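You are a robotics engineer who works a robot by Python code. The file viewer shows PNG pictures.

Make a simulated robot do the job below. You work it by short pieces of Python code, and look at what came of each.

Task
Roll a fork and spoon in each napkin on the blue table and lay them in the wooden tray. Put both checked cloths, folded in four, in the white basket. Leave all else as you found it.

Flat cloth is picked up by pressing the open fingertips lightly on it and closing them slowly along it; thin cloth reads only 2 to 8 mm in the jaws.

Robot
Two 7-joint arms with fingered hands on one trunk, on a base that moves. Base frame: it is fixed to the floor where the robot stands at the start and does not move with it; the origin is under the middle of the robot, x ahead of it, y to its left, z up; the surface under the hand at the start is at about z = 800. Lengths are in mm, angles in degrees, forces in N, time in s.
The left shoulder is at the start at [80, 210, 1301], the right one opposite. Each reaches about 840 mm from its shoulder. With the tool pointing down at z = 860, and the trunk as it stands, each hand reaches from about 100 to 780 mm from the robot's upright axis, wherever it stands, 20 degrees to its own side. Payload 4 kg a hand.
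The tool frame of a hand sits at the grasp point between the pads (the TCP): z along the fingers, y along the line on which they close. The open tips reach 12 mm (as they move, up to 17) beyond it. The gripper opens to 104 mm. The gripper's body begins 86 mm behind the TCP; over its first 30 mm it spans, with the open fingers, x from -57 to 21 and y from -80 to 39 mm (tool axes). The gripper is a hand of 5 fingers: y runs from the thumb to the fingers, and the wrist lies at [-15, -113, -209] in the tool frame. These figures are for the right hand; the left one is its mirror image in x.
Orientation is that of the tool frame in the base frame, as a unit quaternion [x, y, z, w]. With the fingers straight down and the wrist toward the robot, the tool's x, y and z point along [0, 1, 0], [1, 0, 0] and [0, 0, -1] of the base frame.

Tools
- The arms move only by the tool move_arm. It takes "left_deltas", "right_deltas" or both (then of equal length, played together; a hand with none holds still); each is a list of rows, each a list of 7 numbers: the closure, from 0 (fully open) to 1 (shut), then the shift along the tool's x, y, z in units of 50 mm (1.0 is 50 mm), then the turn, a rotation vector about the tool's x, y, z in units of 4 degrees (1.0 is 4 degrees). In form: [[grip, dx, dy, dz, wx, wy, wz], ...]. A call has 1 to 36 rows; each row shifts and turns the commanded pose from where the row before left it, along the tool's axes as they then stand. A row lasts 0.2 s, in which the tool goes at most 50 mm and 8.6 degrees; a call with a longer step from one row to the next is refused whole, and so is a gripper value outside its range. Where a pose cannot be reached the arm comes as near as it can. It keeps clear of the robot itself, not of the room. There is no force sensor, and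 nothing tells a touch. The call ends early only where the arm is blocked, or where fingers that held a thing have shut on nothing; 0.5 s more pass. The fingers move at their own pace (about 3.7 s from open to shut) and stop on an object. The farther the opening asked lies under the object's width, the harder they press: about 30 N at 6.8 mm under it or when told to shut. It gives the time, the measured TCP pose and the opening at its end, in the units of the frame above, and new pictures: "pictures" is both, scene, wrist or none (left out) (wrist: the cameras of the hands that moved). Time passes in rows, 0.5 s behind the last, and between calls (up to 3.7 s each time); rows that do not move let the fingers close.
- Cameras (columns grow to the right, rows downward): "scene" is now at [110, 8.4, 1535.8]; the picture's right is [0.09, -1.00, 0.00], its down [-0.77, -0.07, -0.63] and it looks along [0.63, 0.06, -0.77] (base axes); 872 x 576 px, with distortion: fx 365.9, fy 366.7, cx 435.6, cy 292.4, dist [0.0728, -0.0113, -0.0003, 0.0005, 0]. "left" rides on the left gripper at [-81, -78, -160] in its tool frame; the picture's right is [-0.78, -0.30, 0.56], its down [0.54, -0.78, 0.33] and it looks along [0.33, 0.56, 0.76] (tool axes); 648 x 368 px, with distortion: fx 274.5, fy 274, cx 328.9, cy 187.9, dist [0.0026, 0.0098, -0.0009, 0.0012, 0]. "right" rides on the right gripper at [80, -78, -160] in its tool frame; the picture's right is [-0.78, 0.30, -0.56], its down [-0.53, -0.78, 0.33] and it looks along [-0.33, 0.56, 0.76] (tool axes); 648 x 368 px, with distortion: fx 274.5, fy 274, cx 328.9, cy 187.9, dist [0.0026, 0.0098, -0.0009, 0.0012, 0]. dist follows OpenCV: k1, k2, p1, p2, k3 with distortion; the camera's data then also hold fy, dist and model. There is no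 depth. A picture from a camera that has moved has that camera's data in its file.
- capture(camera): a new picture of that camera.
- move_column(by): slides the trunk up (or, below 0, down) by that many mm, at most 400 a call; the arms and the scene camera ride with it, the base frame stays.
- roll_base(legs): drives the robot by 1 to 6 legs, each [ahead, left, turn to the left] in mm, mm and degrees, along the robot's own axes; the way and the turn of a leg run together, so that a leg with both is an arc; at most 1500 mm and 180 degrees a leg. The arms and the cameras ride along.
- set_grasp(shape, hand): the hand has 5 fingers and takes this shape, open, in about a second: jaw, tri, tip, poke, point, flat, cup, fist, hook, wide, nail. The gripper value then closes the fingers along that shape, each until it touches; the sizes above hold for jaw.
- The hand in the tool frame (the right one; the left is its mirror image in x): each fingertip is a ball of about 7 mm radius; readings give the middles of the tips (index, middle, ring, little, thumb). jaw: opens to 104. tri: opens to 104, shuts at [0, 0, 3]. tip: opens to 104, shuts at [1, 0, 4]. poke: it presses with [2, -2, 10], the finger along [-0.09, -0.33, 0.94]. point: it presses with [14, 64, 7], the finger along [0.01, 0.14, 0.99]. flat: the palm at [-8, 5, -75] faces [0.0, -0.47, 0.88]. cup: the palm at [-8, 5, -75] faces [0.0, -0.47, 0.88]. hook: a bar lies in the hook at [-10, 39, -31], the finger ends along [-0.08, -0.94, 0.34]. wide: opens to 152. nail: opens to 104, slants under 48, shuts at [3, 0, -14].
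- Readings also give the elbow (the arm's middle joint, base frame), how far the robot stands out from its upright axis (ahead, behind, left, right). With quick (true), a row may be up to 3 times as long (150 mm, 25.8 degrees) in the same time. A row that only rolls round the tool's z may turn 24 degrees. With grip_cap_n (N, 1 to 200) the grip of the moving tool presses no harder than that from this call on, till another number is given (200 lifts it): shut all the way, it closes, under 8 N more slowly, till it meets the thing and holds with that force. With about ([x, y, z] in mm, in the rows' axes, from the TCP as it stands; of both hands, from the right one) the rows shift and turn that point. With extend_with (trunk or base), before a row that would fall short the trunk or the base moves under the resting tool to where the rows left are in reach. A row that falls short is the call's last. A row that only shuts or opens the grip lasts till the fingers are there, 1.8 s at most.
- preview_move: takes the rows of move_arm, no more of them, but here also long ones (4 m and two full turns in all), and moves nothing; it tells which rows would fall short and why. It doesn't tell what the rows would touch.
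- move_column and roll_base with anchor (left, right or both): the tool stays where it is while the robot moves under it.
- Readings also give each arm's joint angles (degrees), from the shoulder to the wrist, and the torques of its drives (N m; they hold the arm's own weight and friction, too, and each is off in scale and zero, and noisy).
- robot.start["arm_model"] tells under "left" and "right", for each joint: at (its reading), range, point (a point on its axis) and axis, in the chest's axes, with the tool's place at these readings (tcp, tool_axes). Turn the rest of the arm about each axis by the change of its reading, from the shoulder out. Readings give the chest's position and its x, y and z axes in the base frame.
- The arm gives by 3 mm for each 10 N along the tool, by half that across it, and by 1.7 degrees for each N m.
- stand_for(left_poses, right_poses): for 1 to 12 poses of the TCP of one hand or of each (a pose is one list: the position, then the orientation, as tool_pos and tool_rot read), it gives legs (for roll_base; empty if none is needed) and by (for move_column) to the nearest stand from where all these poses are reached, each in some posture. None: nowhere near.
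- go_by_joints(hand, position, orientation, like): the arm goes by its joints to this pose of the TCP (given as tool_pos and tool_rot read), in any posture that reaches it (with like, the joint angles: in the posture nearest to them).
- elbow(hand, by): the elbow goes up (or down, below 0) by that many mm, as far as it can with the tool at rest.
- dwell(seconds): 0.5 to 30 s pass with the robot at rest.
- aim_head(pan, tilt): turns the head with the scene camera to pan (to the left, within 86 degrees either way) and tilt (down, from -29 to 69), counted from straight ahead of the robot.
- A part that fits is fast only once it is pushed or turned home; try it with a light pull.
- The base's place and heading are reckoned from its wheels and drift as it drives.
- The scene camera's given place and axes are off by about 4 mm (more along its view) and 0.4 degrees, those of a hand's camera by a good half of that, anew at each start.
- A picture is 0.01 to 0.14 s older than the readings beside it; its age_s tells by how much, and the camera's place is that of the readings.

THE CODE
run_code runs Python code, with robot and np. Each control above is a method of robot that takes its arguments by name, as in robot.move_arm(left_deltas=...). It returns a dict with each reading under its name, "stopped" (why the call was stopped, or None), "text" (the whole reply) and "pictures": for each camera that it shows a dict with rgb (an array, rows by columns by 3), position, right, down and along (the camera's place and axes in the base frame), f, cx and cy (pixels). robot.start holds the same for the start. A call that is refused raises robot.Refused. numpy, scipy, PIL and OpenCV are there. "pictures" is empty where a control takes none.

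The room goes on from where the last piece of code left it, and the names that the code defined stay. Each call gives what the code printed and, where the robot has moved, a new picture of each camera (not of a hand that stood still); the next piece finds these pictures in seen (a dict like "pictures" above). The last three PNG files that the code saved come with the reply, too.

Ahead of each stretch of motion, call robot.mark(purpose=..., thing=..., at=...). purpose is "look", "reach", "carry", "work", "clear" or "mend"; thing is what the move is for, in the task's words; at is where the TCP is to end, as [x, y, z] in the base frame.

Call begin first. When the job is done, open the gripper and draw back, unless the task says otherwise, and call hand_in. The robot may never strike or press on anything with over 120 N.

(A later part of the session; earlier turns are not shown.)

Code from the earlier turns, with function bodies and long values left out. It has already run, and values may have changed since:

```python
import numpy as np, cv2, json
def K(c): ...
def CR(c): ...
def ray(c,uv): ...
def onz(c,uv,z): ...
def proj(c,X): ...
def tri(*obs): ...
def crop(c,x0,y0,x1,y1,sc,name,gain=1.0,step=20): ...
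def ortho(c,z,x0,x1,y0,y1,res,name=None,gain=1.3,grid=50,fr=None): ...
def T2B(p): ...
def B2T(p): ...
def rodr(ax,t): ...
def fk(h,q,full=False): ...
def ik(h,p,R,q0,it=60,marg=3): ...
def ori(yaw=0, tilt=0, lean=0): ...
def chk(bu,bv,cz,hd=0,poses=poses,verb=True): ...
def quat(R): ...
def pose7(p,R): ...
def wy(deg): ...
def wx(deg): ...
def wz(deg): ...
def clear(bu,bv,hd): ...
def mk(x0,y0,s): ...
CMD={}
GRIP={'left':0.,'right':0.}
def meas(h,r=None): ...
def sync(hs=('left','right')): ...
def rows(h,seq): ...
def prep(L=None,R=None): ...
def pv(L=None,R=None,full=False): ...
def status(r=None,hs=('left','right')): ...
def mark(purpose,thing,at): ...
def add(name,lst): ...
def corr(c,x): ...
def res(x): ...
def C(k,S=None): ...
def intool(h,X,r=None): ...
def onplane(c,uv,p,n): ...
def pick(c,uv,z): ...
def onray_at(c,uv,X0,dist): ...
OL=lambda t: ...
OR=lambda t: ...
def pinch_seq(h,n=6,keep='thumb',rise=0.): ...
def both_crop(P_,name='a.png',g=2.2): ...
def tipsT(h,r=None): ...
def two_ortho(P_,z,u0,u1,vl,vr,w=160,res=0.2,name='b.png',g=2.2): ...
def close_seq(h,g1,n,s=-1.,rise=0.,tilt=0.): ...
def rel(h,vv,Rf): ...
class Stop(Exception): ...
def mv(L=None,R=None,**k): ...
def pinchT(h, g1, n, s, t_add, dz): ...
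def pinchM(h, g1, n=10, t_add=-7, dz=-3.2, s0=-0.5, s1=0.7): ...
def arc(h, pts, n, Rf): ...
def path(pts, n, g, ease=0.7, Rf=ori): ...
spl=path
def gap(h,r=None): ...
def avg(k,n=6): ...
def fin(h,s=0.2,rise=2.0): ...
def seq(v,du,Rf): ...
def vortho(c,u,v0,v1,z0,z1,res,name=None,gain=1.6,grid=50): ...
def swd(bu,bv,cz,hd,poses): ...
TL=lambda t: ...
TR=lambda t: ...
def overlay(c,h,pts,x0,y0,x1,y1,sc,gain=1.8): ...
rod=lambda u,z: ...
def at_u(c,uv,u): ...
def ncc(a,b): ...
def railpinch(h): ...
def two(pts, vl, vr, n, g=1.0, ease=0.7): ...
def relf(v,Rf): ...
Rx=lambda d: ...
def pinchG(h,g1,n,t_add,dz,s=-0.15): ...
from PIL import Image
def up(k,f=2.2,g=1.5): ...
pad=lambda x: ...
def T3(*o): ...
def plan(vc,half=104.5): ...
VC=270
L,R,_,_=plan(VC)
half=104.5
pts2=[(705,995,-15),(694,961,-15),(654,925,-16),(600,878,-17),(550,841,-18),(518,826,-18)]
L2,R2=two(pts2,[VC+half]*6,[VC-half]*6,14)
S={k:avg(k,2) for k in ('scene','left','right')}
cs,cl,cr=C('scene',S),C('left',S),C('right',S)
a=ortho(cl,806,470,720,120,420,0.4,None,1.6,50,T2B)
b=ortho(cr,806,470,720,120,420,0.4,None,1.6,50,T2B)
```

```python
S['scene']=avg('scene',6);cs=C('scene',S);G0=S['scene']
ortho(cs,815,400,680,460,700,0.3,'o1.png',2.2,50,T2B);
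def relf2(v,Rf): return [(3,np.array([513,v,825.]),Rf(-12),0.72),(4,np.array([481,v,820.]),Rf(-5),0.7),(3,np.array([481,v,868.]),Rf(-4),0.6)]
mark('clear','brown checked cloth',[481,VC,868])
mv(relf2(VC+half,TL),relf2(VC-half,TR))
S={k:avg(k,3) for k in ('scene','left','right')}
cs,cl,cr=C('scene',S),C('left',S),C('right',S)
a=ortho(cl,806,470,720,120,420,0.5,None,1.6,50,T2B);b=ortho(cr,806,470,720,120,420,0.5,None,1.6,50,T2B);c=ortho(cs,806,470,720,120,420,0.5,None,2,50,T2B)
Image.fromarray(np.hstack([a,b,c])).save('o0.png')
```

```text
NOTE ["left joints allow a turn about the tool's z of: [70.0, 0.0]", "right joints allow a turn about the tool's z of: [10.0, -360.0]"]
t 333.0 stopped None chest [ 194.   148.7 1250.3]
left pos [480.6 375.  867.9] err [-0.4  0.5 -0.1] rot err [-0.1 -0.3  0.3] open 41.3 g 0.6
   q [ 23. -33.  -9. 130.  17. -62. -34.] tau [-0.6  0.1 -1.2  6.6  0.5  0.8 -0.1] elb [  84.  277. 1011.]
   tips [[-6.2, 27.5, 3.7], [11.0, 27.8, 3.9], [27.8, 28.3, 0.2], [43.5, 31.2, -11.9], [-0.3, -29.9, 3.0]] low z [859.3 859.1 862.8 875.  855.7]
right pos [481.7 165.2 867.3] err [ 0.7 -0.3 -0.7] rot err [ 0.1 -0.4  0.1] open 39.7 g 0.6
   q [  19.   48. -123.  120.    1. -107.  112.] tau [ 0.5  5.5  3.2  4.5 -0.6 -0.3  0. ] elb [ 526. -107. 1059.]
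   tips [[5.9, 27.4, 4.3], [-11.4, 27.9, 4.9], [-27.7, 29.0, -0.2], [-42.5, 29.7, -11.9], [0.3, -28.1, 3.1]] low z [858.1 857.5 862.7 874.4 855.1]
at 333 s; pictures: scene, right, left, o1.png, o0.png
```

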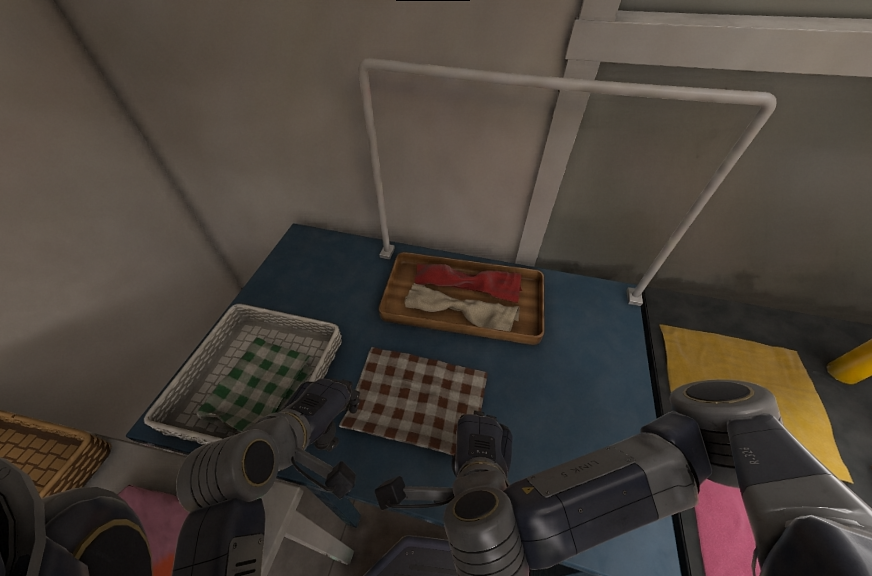

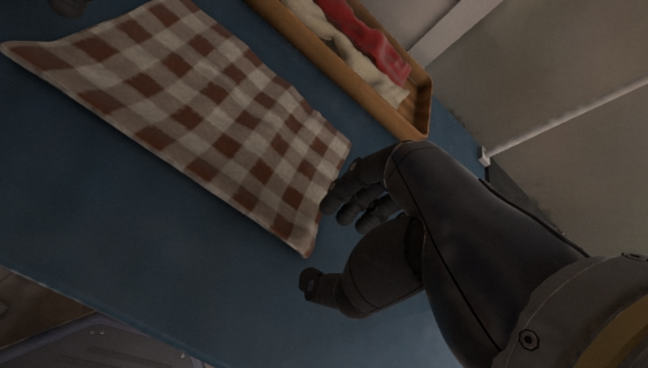

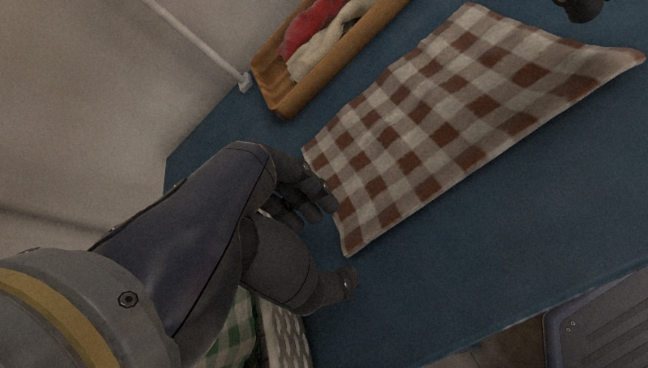

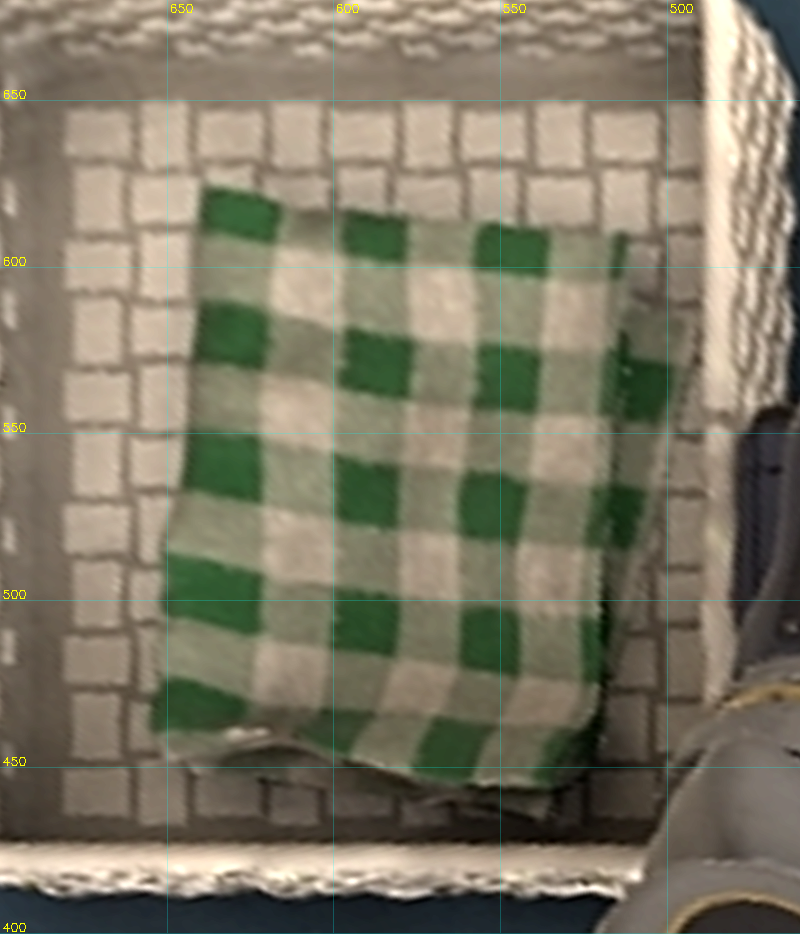

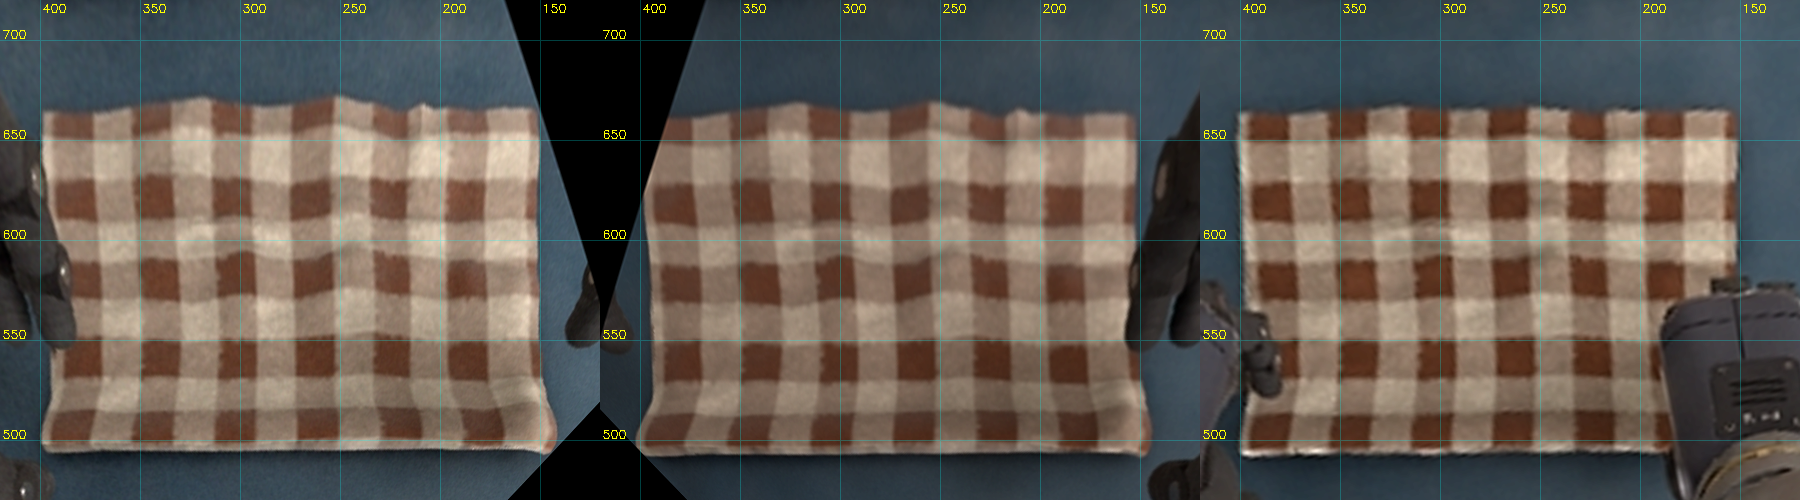

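```python
pl,pr=CMD['left'][0],CMD['right'][0]
vm=274
L=spl([(*pl,-5,-4),(560,352,885,-42,-3),(625,292,865,-80,-1),(636,vm,832,-90,-1)],16,0.4,0.7)
R=spl([(*pr,5,-4),(488,200,882,45,-3),(508,255,865,80,-1),(517,vm,832,90,-1)],16,0.4,0.7)
pv(L,R)
```

```text
left_deltas 16 max step 19.8 8.2
right_deltas 16 max step 12.6 9.2
every row is in reach
left fingertips at the last pose, as now bent (base frame): [[672.0, 78.0, 828.0], [689.0, 73.0, 828.0], [705.0, 69.0, 832.0], [719.0, 63.0, 844.0], [692.0, 131.0, 828.0]]
right fingertips at the last pose, as now bent (base frame): [[572.0, 160.0, 828.0], [589.0, 157.0, 828.0], [605.0, 152.0, 832.0], [620.0, 150.0, 844.0], [564.0, 105.0, 828.0]]
at 333 s; pictures: scene
```

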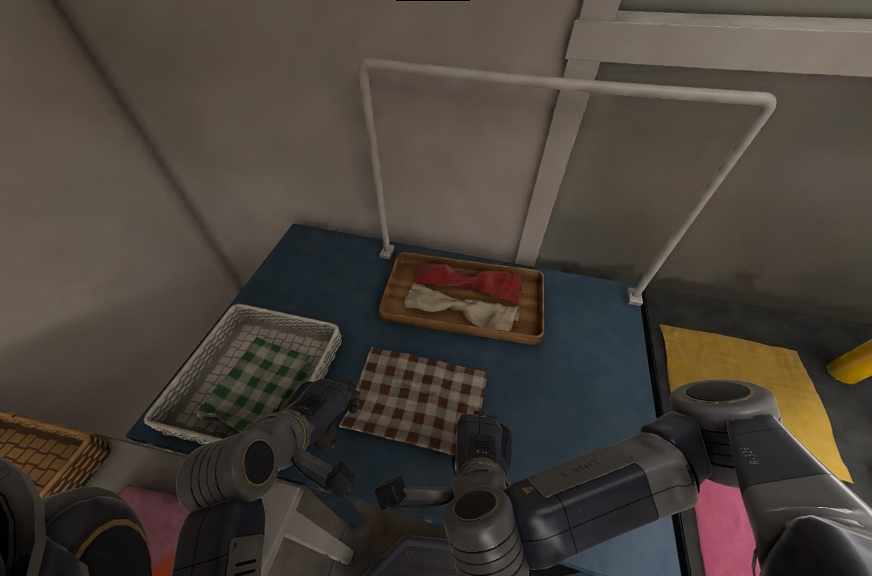

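```python
L=spl([(*pl,-5,-4),(560,352,885,-42,-3),(625,292,865,-80,-1),(636,vm,832,-90,-1)],18,0.4,0.65)
R=spl([(*pr,5,-4),(488,200,882,45,-3),(508,255,865,80,-1),(517,vm,832,90,-1)],18,0.4,0.65)
mark('reach','brown checked cloth',[577,vm,810])
mv(L,R)
S={k:avg(k,3) for k in ('scene','left','right')}
cs,cl,cr=C('scene',S),C('left',S),C('right',S)
a=ortho(cl,806,470,720,120,420,0.5,None,1.6,50,T2B);b=ortho(cr,806,470,720,120,420,0.5,None,1.6,50,T2B);c=ortho(cs,806,470,720,120,420,0.5,None,2,50,T2B)
Image.fromarray(np.hstack([a,b,c])).save('o0.png')
print(tipsT('left'),tipsT('right'))
```

```text
NOTE ["left joints allow a turn about the tool's z of: [120.0, -100.0]", "right joints allow a turn about the tool's z of: [130.0, -100.0]"]
t 337.6 stopped None chest [ 195.9  149.3 1250.1]
left pos [636.4 275.2 831.7] err [ 0.4  1.2 -0.3] rot err [0.2 0.  0.1] open 60.2 g 0.4
   q [  6.  27. -16.  73.  45. -96. -83.] tau [-0.7  8.7 -0.1  5.9  0.9  0.1 -0. ] elb [356. 402. 974.]
   tips [[-6.2, 38.7, 3.9], [10.9, 38.2, 3.9], [27.8, 38.6, -0.1], [43.0, 41.1, -11.7], [-0.6, -38.8, 2.7]] low z [821.3 821.3 825.3 837.  821.5]
right pos [518.  273.4 831.2] err [ 1.  -0.6 -0.8] rot err [ 0.1 -0.1 -0.3] open 62.4 g 0.4
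   q [   5.   87. -136.   96.   28.  -12.   63.] tau [ 0.7 10.   4.7  2.  -0.1  0.3  0. ] elb [ 603.  -45. 1251.]
   tips [[6.1, 38.3, 4.1], [-10.9, 38.3, 4.1], [-28.3, 39.0, 0.2], [-42.6, 40.9, -11.3], [0.1, -38.7, 3.4]] low z [820.8 820.8 824.8 836.3 820.1]
[[630.3 236.4 828.3]
 [647.4 237.  828.3]
 [664.3 236.7 832.3]
 [679.5 234.3 844. ]
 [635.8 314.  828.5]] [[512.  311.8 827.8]
 [529.  311.7 827.8]
 [546.4 312.2 831.8]
 [560.7 313.9 843.3]
 [517.7 234.7 827.1]]
at 338 s; pictures: scene, right, left, o0.png
```

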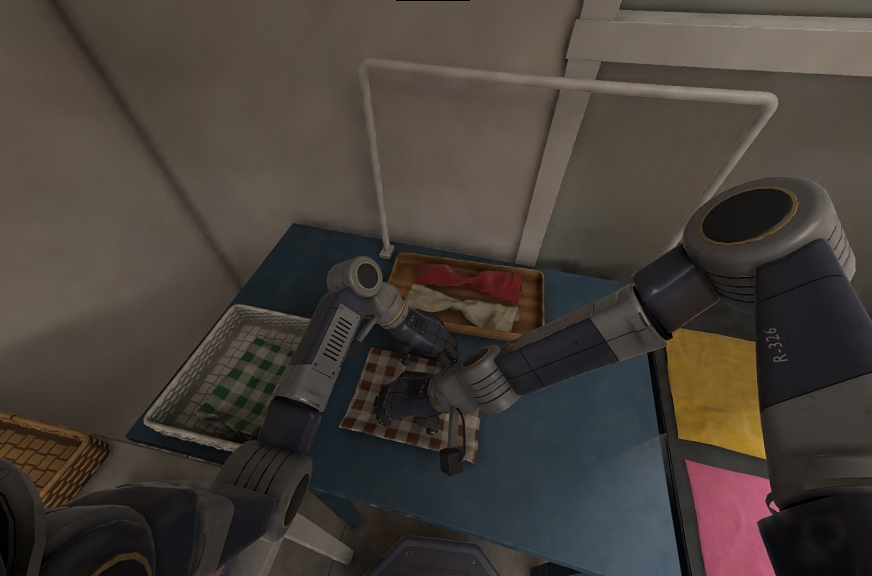

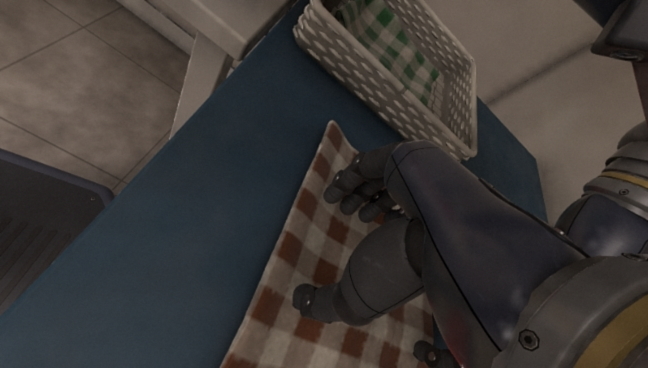

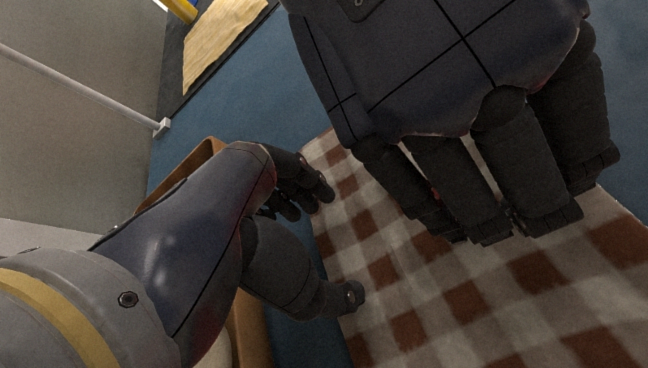

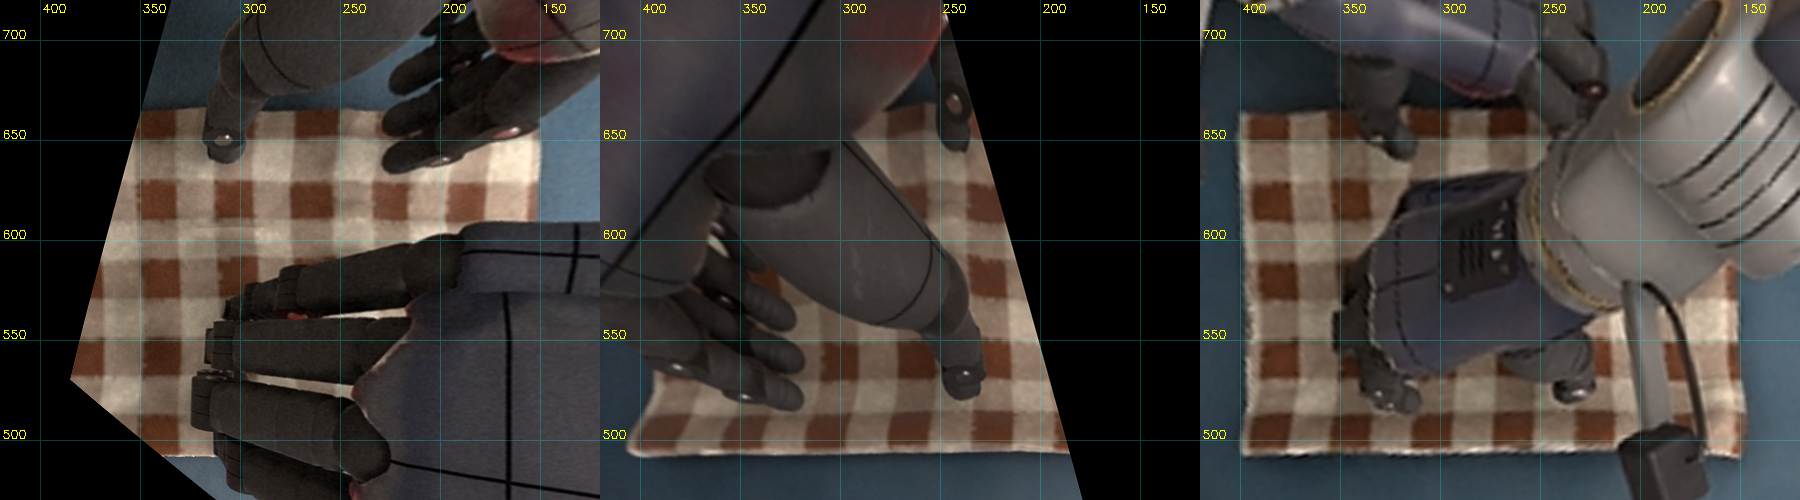

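```python
mark('work','brown checked cloth',[577,vm,809])
CMD0={h:CMD[h] for h in CMD};G0_=dict(GRIP)
dl=[(np.array([636,273.,z]),ori(-90,-1),0.4) for z in (823,816,812,810.3)]
dr=[(np.array([517,275.,z]),ori(90,-1),0.4) for z in (823,816,812,810.3)]
CMD['left']=dl[-1][:2];CMD['right']=dr[-1][:2]
L=dl+pinchG('left',0.78,12,-3,-1.3);R=dr+pinchG('right',0.78,12,-3,-1.3)
CMD.update(CMD0)
mv(L,R,grip_cap_n=10)
S={k:avg(k,2) for k in ('scene','left','right')}
cs,cl,cr=C('scene',S),C('left',S),C('right',S)
both_crop(S,'b0.png',1.4)
a=ortho(cl,806,470,720,120,420,0.5,None,1.6,50,T2B);b=ortho(cr,806,470,720,120,420,0.5,None,1.6,50,T2B);c=ortho(cs,806,470,720,120,420,0.5,None,2,50,T2B)
Image.fromarray(np.hstack([a,b,c])).save('o0.png')
```

```text
NOTE ["left joints allow a turn about the tool's z of: [110.0, -120.0]", "right joints allow a turn about the tool's z of: [130.0, -120.0]"]
t 341.3 stopped None chest [ 194.7  148.3 1250.2]
left pos [636.6 274.7 811.7] err [ 0.6 -1.2  2.7] rot err [-0.3 -0.2  0.1] open 21.3 g 0.78
   q [  7.  26. -15.  69.  48. -93. -88.] tau [-0.   7.2 -0.4  3.4 -0.2  0.  -0.1] elb [351. 402. 972.]
   tips [[-5.8, 13.9, 2.7], [10.7, 19.6, 2.9], [27.6, 16.0, -0.4], [42.7, 17.8, -12.1], [-1.2, -6.1, -0.3]] low z [803.  803.3 806.4 818.2 804.5]
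right pos [518.4 271.7 810.7] err [ 1.4 -0.3  1.7] rot err [ 0.3  0.1 -0. ] open 20.5 g 0.78
   q [  10.   80. -134.   93.   22.  -11.   60.] tau [-0.5  7.6  3.1  1.7  0.1 -0.   0. ] elb [ 599.  -72. 1210.]
   tips [[6.2, 15.8, 2.6], [-10.7, 17.7, 1.9], [-27.5, 15.1, -0.7], [-42.2, 17.0, -12.1], [1.2, -5.6, -0.2]] low z [802.3 803.1 805.5 817.  803.5]
at 341 s; pictures: scene, right, left, b0.png, o0.png
```

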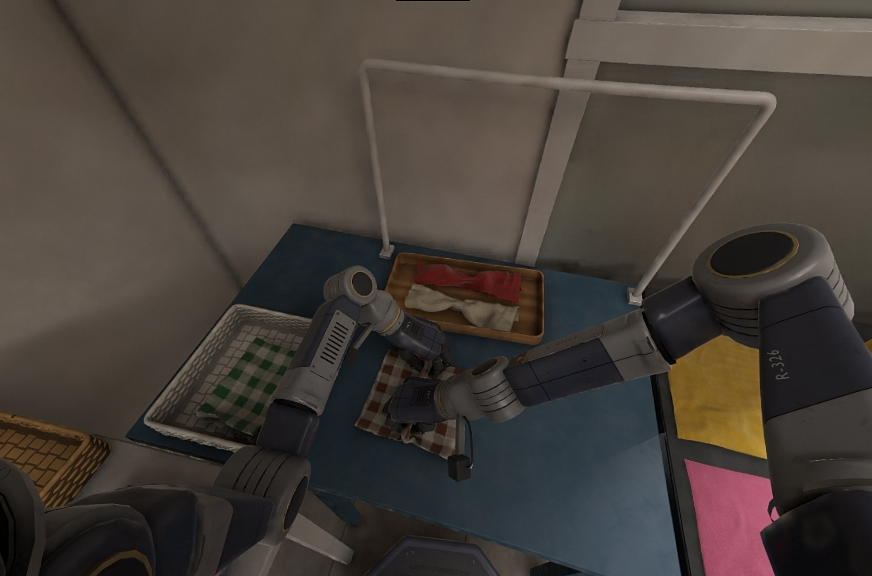

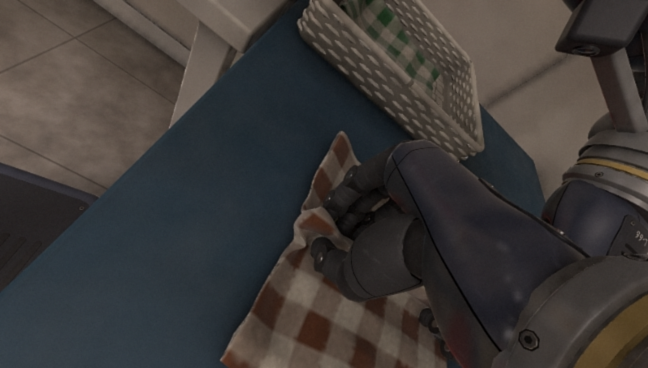

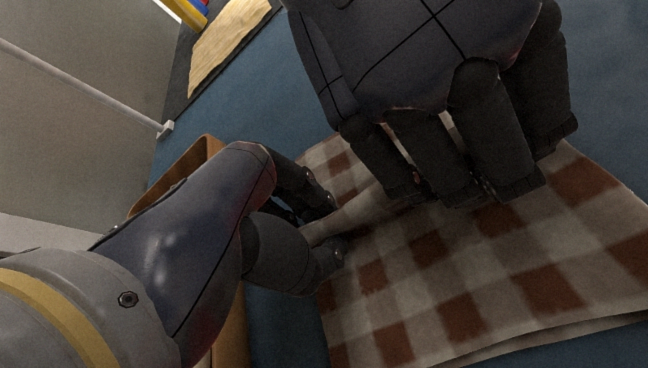

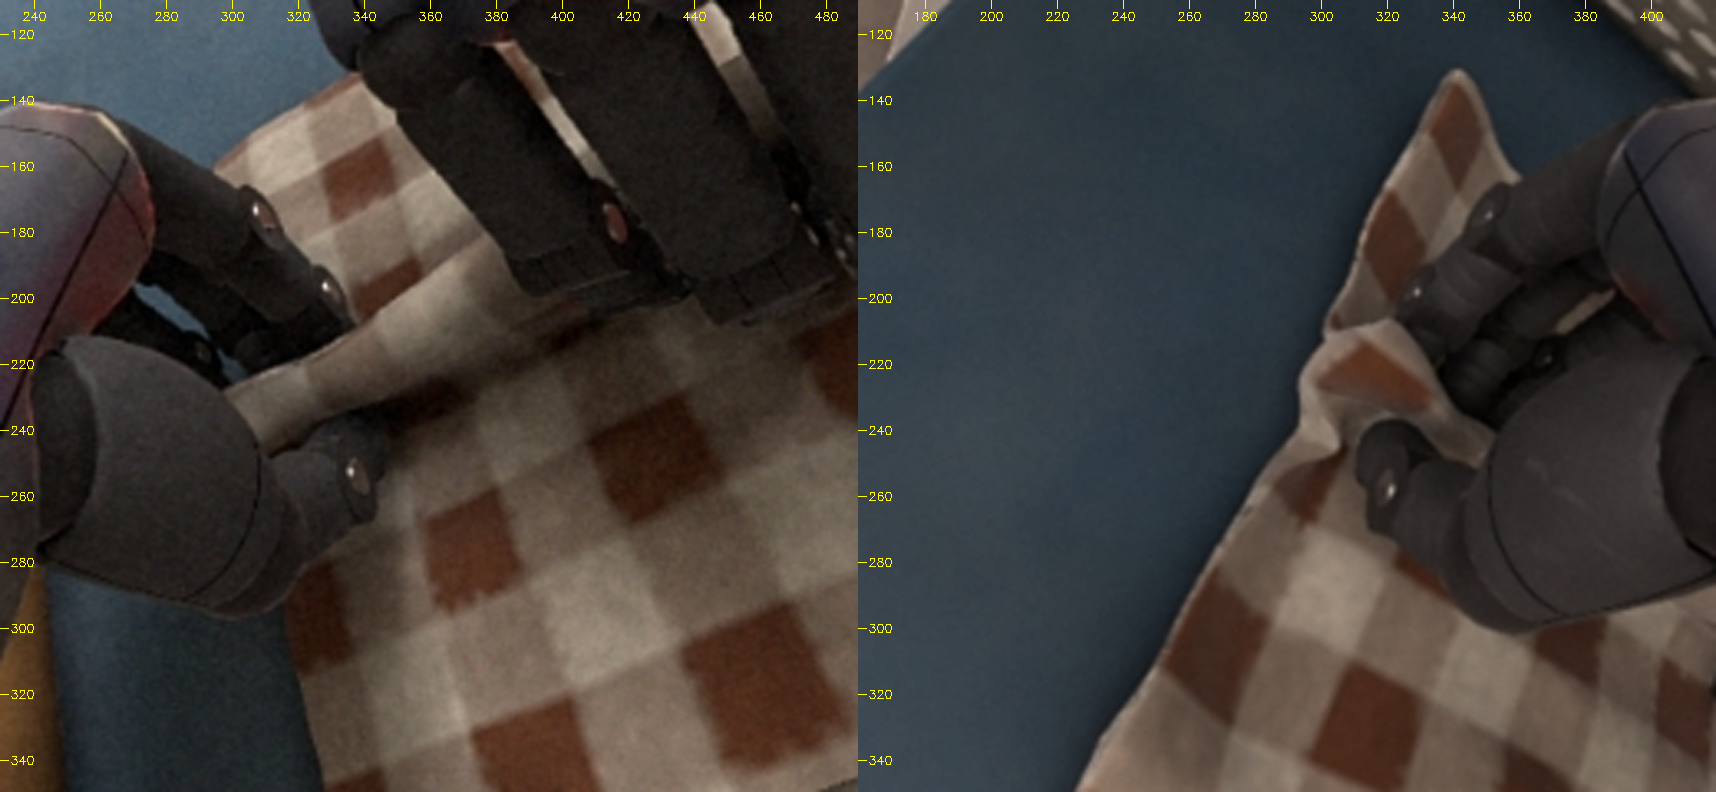

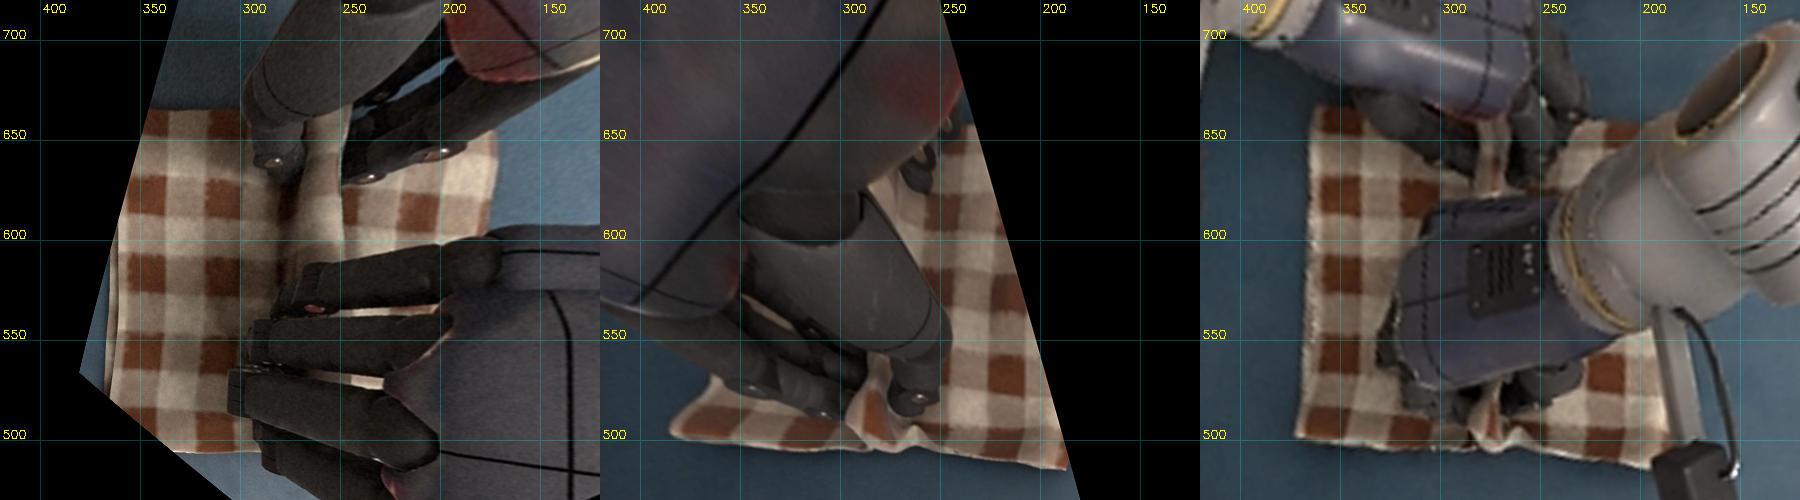

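```python
mark('work','brown checked cloth',[577,285,935])
L=fin('left',0,2.0);R=fin('right',0,2.0)
pl,pr=L[-1][0],R[-1][0]
L+=spl([(*pl,-90,-4),(637,277,860,-90,-3),(637,285,935,-90,-2)],12,1.,0.9)
R+=spl([(*pr,90,-4),(516,274,860,90,-5),(516,284,935,90,-8)],12,1.,0.9)
mv(L,R,grip_cap_n=13)
print(gap('left'),gap('right'))
S={k:avg(k,2) for k in ('scene','left','right')}
Image.fromarray(np.vstack([up('left',2),up('right',2)])).save('l0.png')
```

```text
NOTE ["left joints allow a turn about the tool's z of: [130.0, -130.0]", "right joints allow a turn about the tool's z of: [150.0, -140.0]"]
t 345.5 stopped None chest [ 195.9  149.3 1250.1]
left pos [636.9 286.1 934.8] err [-0.1  1.1 -0.2] rot err [ 0.1  0.2 -0. ] open 10.3 g 1.0
   q [   6.   34.  -14.   83.   50. -110.  -72.] tau [-0.8  9.9  0.4  5.3  0.8  0.6 -0.1] elb [389. 412. 992.]
   tips [[-5.6, 12.1, 3.5], [11.1, 12.0, 3.2], [27.2, 7.8, -0.3], [43.7, 9.5, -12.2], [-0.6, -3.3, -0.7]] low z [924.7 925.  928.3 940.1 928.4]
right pos [517.6 283.8 934.3] err [ 1.6 -0.2 -0.7] rot err [-0.3  0.1 -0.2] open 6.2 g 1.0
   q [  11.  101. -129.  108.   34.  -10.   64.] tau [-0.6  8.2  4.8  1.7  0.1  0.8  0.1] elb [ 592.  -77. 1322.]
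   tips [[5.9, 12.3, 4.2], [-11.4, 9.5, 4.0], [-27.5, 6.7, 0.2], [-42.8, 8.1, -12.0], [1.4, -4.5, 1.7]] low z [924.8 924.6 928.  940.2 925. ]
[16.7 19.7] [17.6 19.1]
at 346 s; pictures: scene, right, left, l0.png
```

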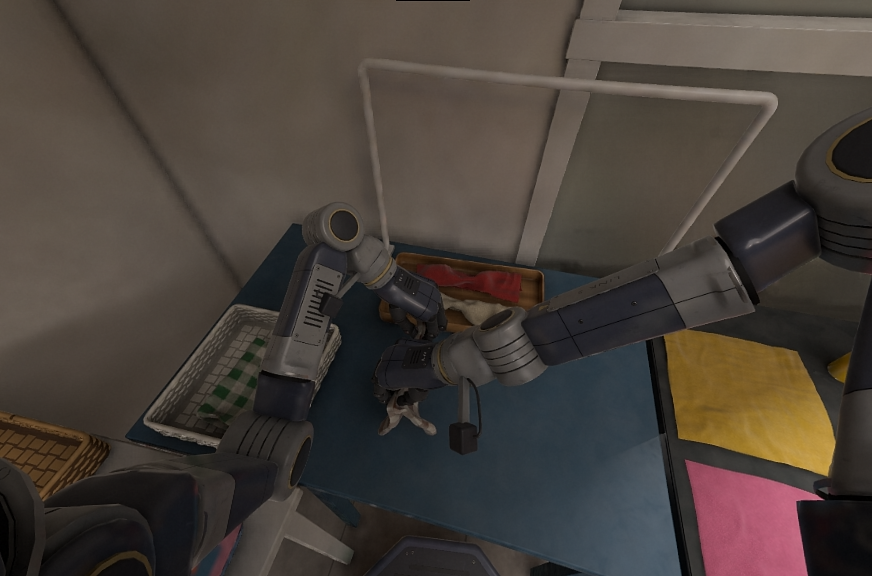

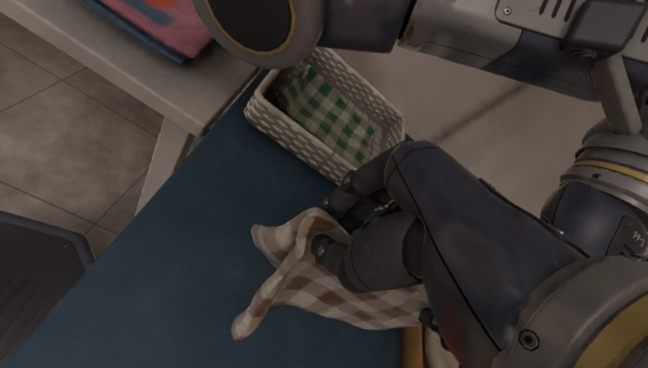

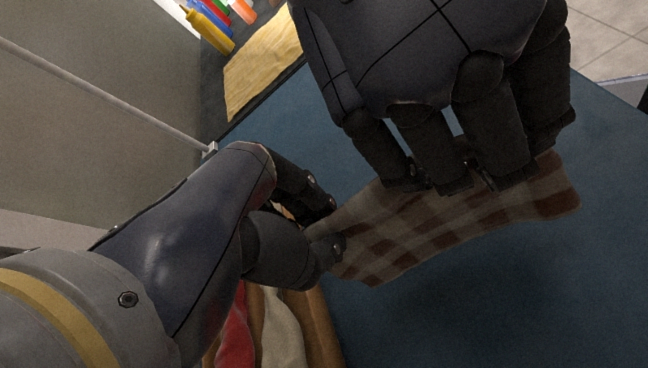

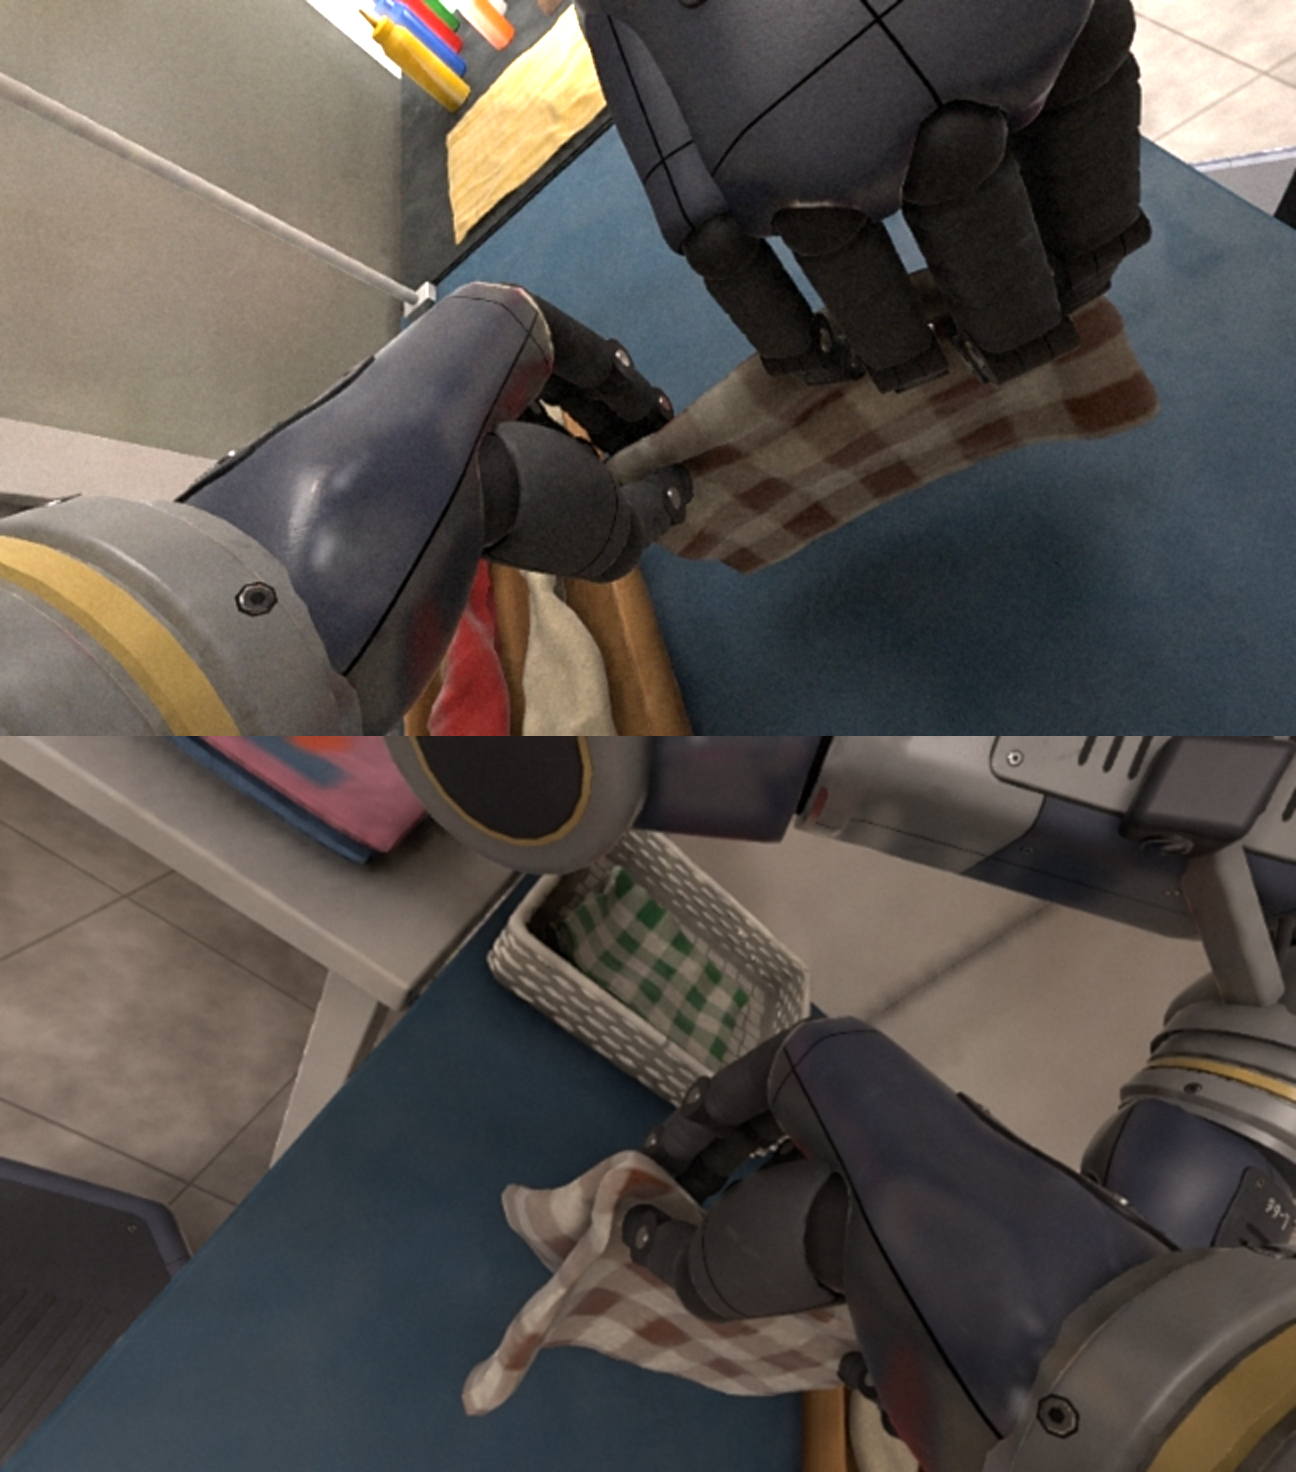

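```python
S['right']=avg('right',5);cr=C('right',S);cg=C('scene',{'scene':G0})
ims=[]
for z in (815,825):
    ims.append(np.hstack([ortho(cg,z,420,660,480,690,0.5,None,2.2,50,T2B),ortho(cr,z,420,660,480,690,0.5,None,2.2,50,T2B)]))
Image.fromarray(np.vstack(ims)).save('o0.png')
pl,pr=CMD['left'][0],CMD['right'][0]
L=spl([(*pl,-90,-2),(607,385,908,-90,-4),(596,470,886,-90,-7),(595,545,872,-90,-10),(595,578,857,-90,-9),(595,605,844,-90,-7)],22,1.,0.8)
R=spl([(*pr,90,-8),(486,385,908,90,-8),(475,470,886,90,-8),(474,545,872,90,-8),(474,578,858,90,-10),(474,605,846,90,-11)],22,1.,0.8)
pv(L,R)
```

```text
left_deltas 22 max step 21.6 1.1
right_deltas 22 max step 21.6 1.1
every row is in reach
left fingertips at the last pose, as now bent (base frame): [[721.0, 423.0, 841.0], [737.0, 419.0, 842.0], [754.0, 419.0, 845.0], [769.0, 415.0, 857.0], [729.0, 437.0, 843.0]]
right fingertips at the last pose, as now bent (base frame): [[611.0, 477.0, 844.0], [627.0, 471.0, 844.0], [643.0, 462.0, 846.0], [657.0, 458.0, 859.0], [612.0, 460.0, 844.0]]
at 346 s; pictures: scene, o0.png
```

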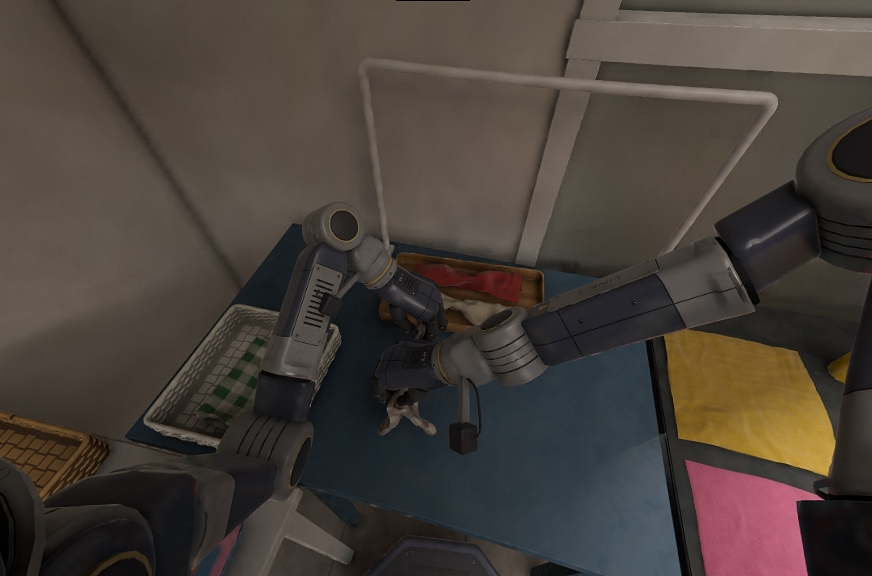

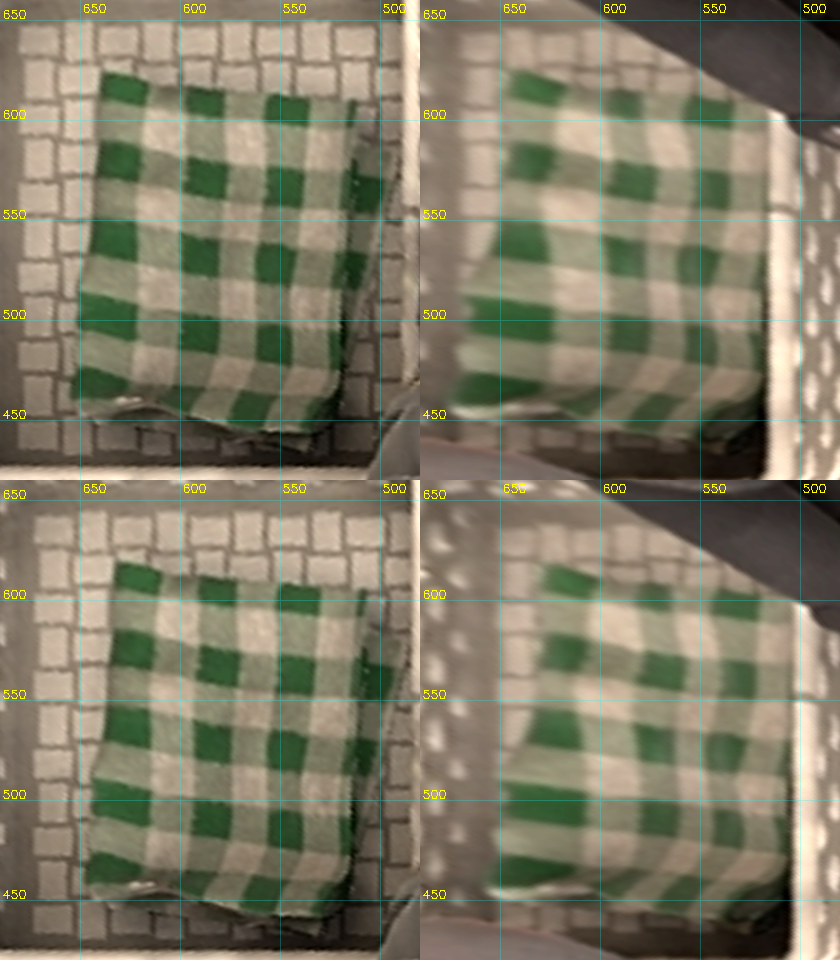

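```python
L=spl([(*pl,-90,-2),(607,385,908,-90,-4),(596,470,886,-90,-7),(595,545,870,-90,-10),(595,578,854,-90,-9),(595,604,840,-90,-7)],24,1.,0.8)
R=spl([(*pr,90,-8),(486,385,908,90,-8),(475,470,886,90,-8),(474,545,871,90,-8),(474,578,857,90,-10),(474,604,845,90,-11)],24,1.,0.8)
mark('carry','brown checked cloth',[535,604,842])
mv(L,R,grip_cap_n=13)
print(gap('left'),gap('right'))
S={k:avg(k,2) for k in ('scene','left','right')}
Image.fromarray(np.vstack([up('left',2,1.8),up('right',2,1.8)])).save('l0.png')
```

```text
NOTE ["left joints allow a turn about the tool's z of: [50.0, -130.0]", "right joints allow a turn about the tool's z of: [0.0, 0.0]"]
t 352.0 stopped None chest [ 195.3  151.8 1250. ]
left pos [594.5 605.8 839.2] err [-0.5  1.8 -0.8] rot err [ 0.   0.1 -0.1] open 10.0 g 1.0
   q [  49.   55.  -43.   32.   70. -106. -123.] tau [-0.6 12.8  0.8  5.1  1.  -0.2 -0.1] elb [ 359.  576. 1067.]
   tips [[-5.6, 12.1, 3.5], [11.1, 12.0, 3.2], [27.2, 7.8, -0.3], [43.7, 9.5, -12.2], [-0.6, -3.3, -0.7]] low z [830.2 830.5 833.4 845.4 832.5]
right pos [475.2 603.8 844.6] err [ 1.2 -0.2 -0.4] rot err [-0.1 -0.1  0.1] open 6.2 g 1.0
   q [ -48.   70. -104.   26.  108.  -19.  -18.] tau [-0.8 15.   3.1  1.7  0.4  0.8  0.2] elb [ 478.  176. 1154.]
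   tips [[5.9, 12.3, 4.2], [-11.1, 11.4, 3.8], [-27.5, 6.7, 0.2], [-42.8, 8.1, -12.0], [1.4, -4.5, 1.7]] low z [835.8 836.  838.7 851.  835.1]
[16.7 19.7] [17.6 20.3]
at 352 s; pictures: scene, right, left, l0.png
```

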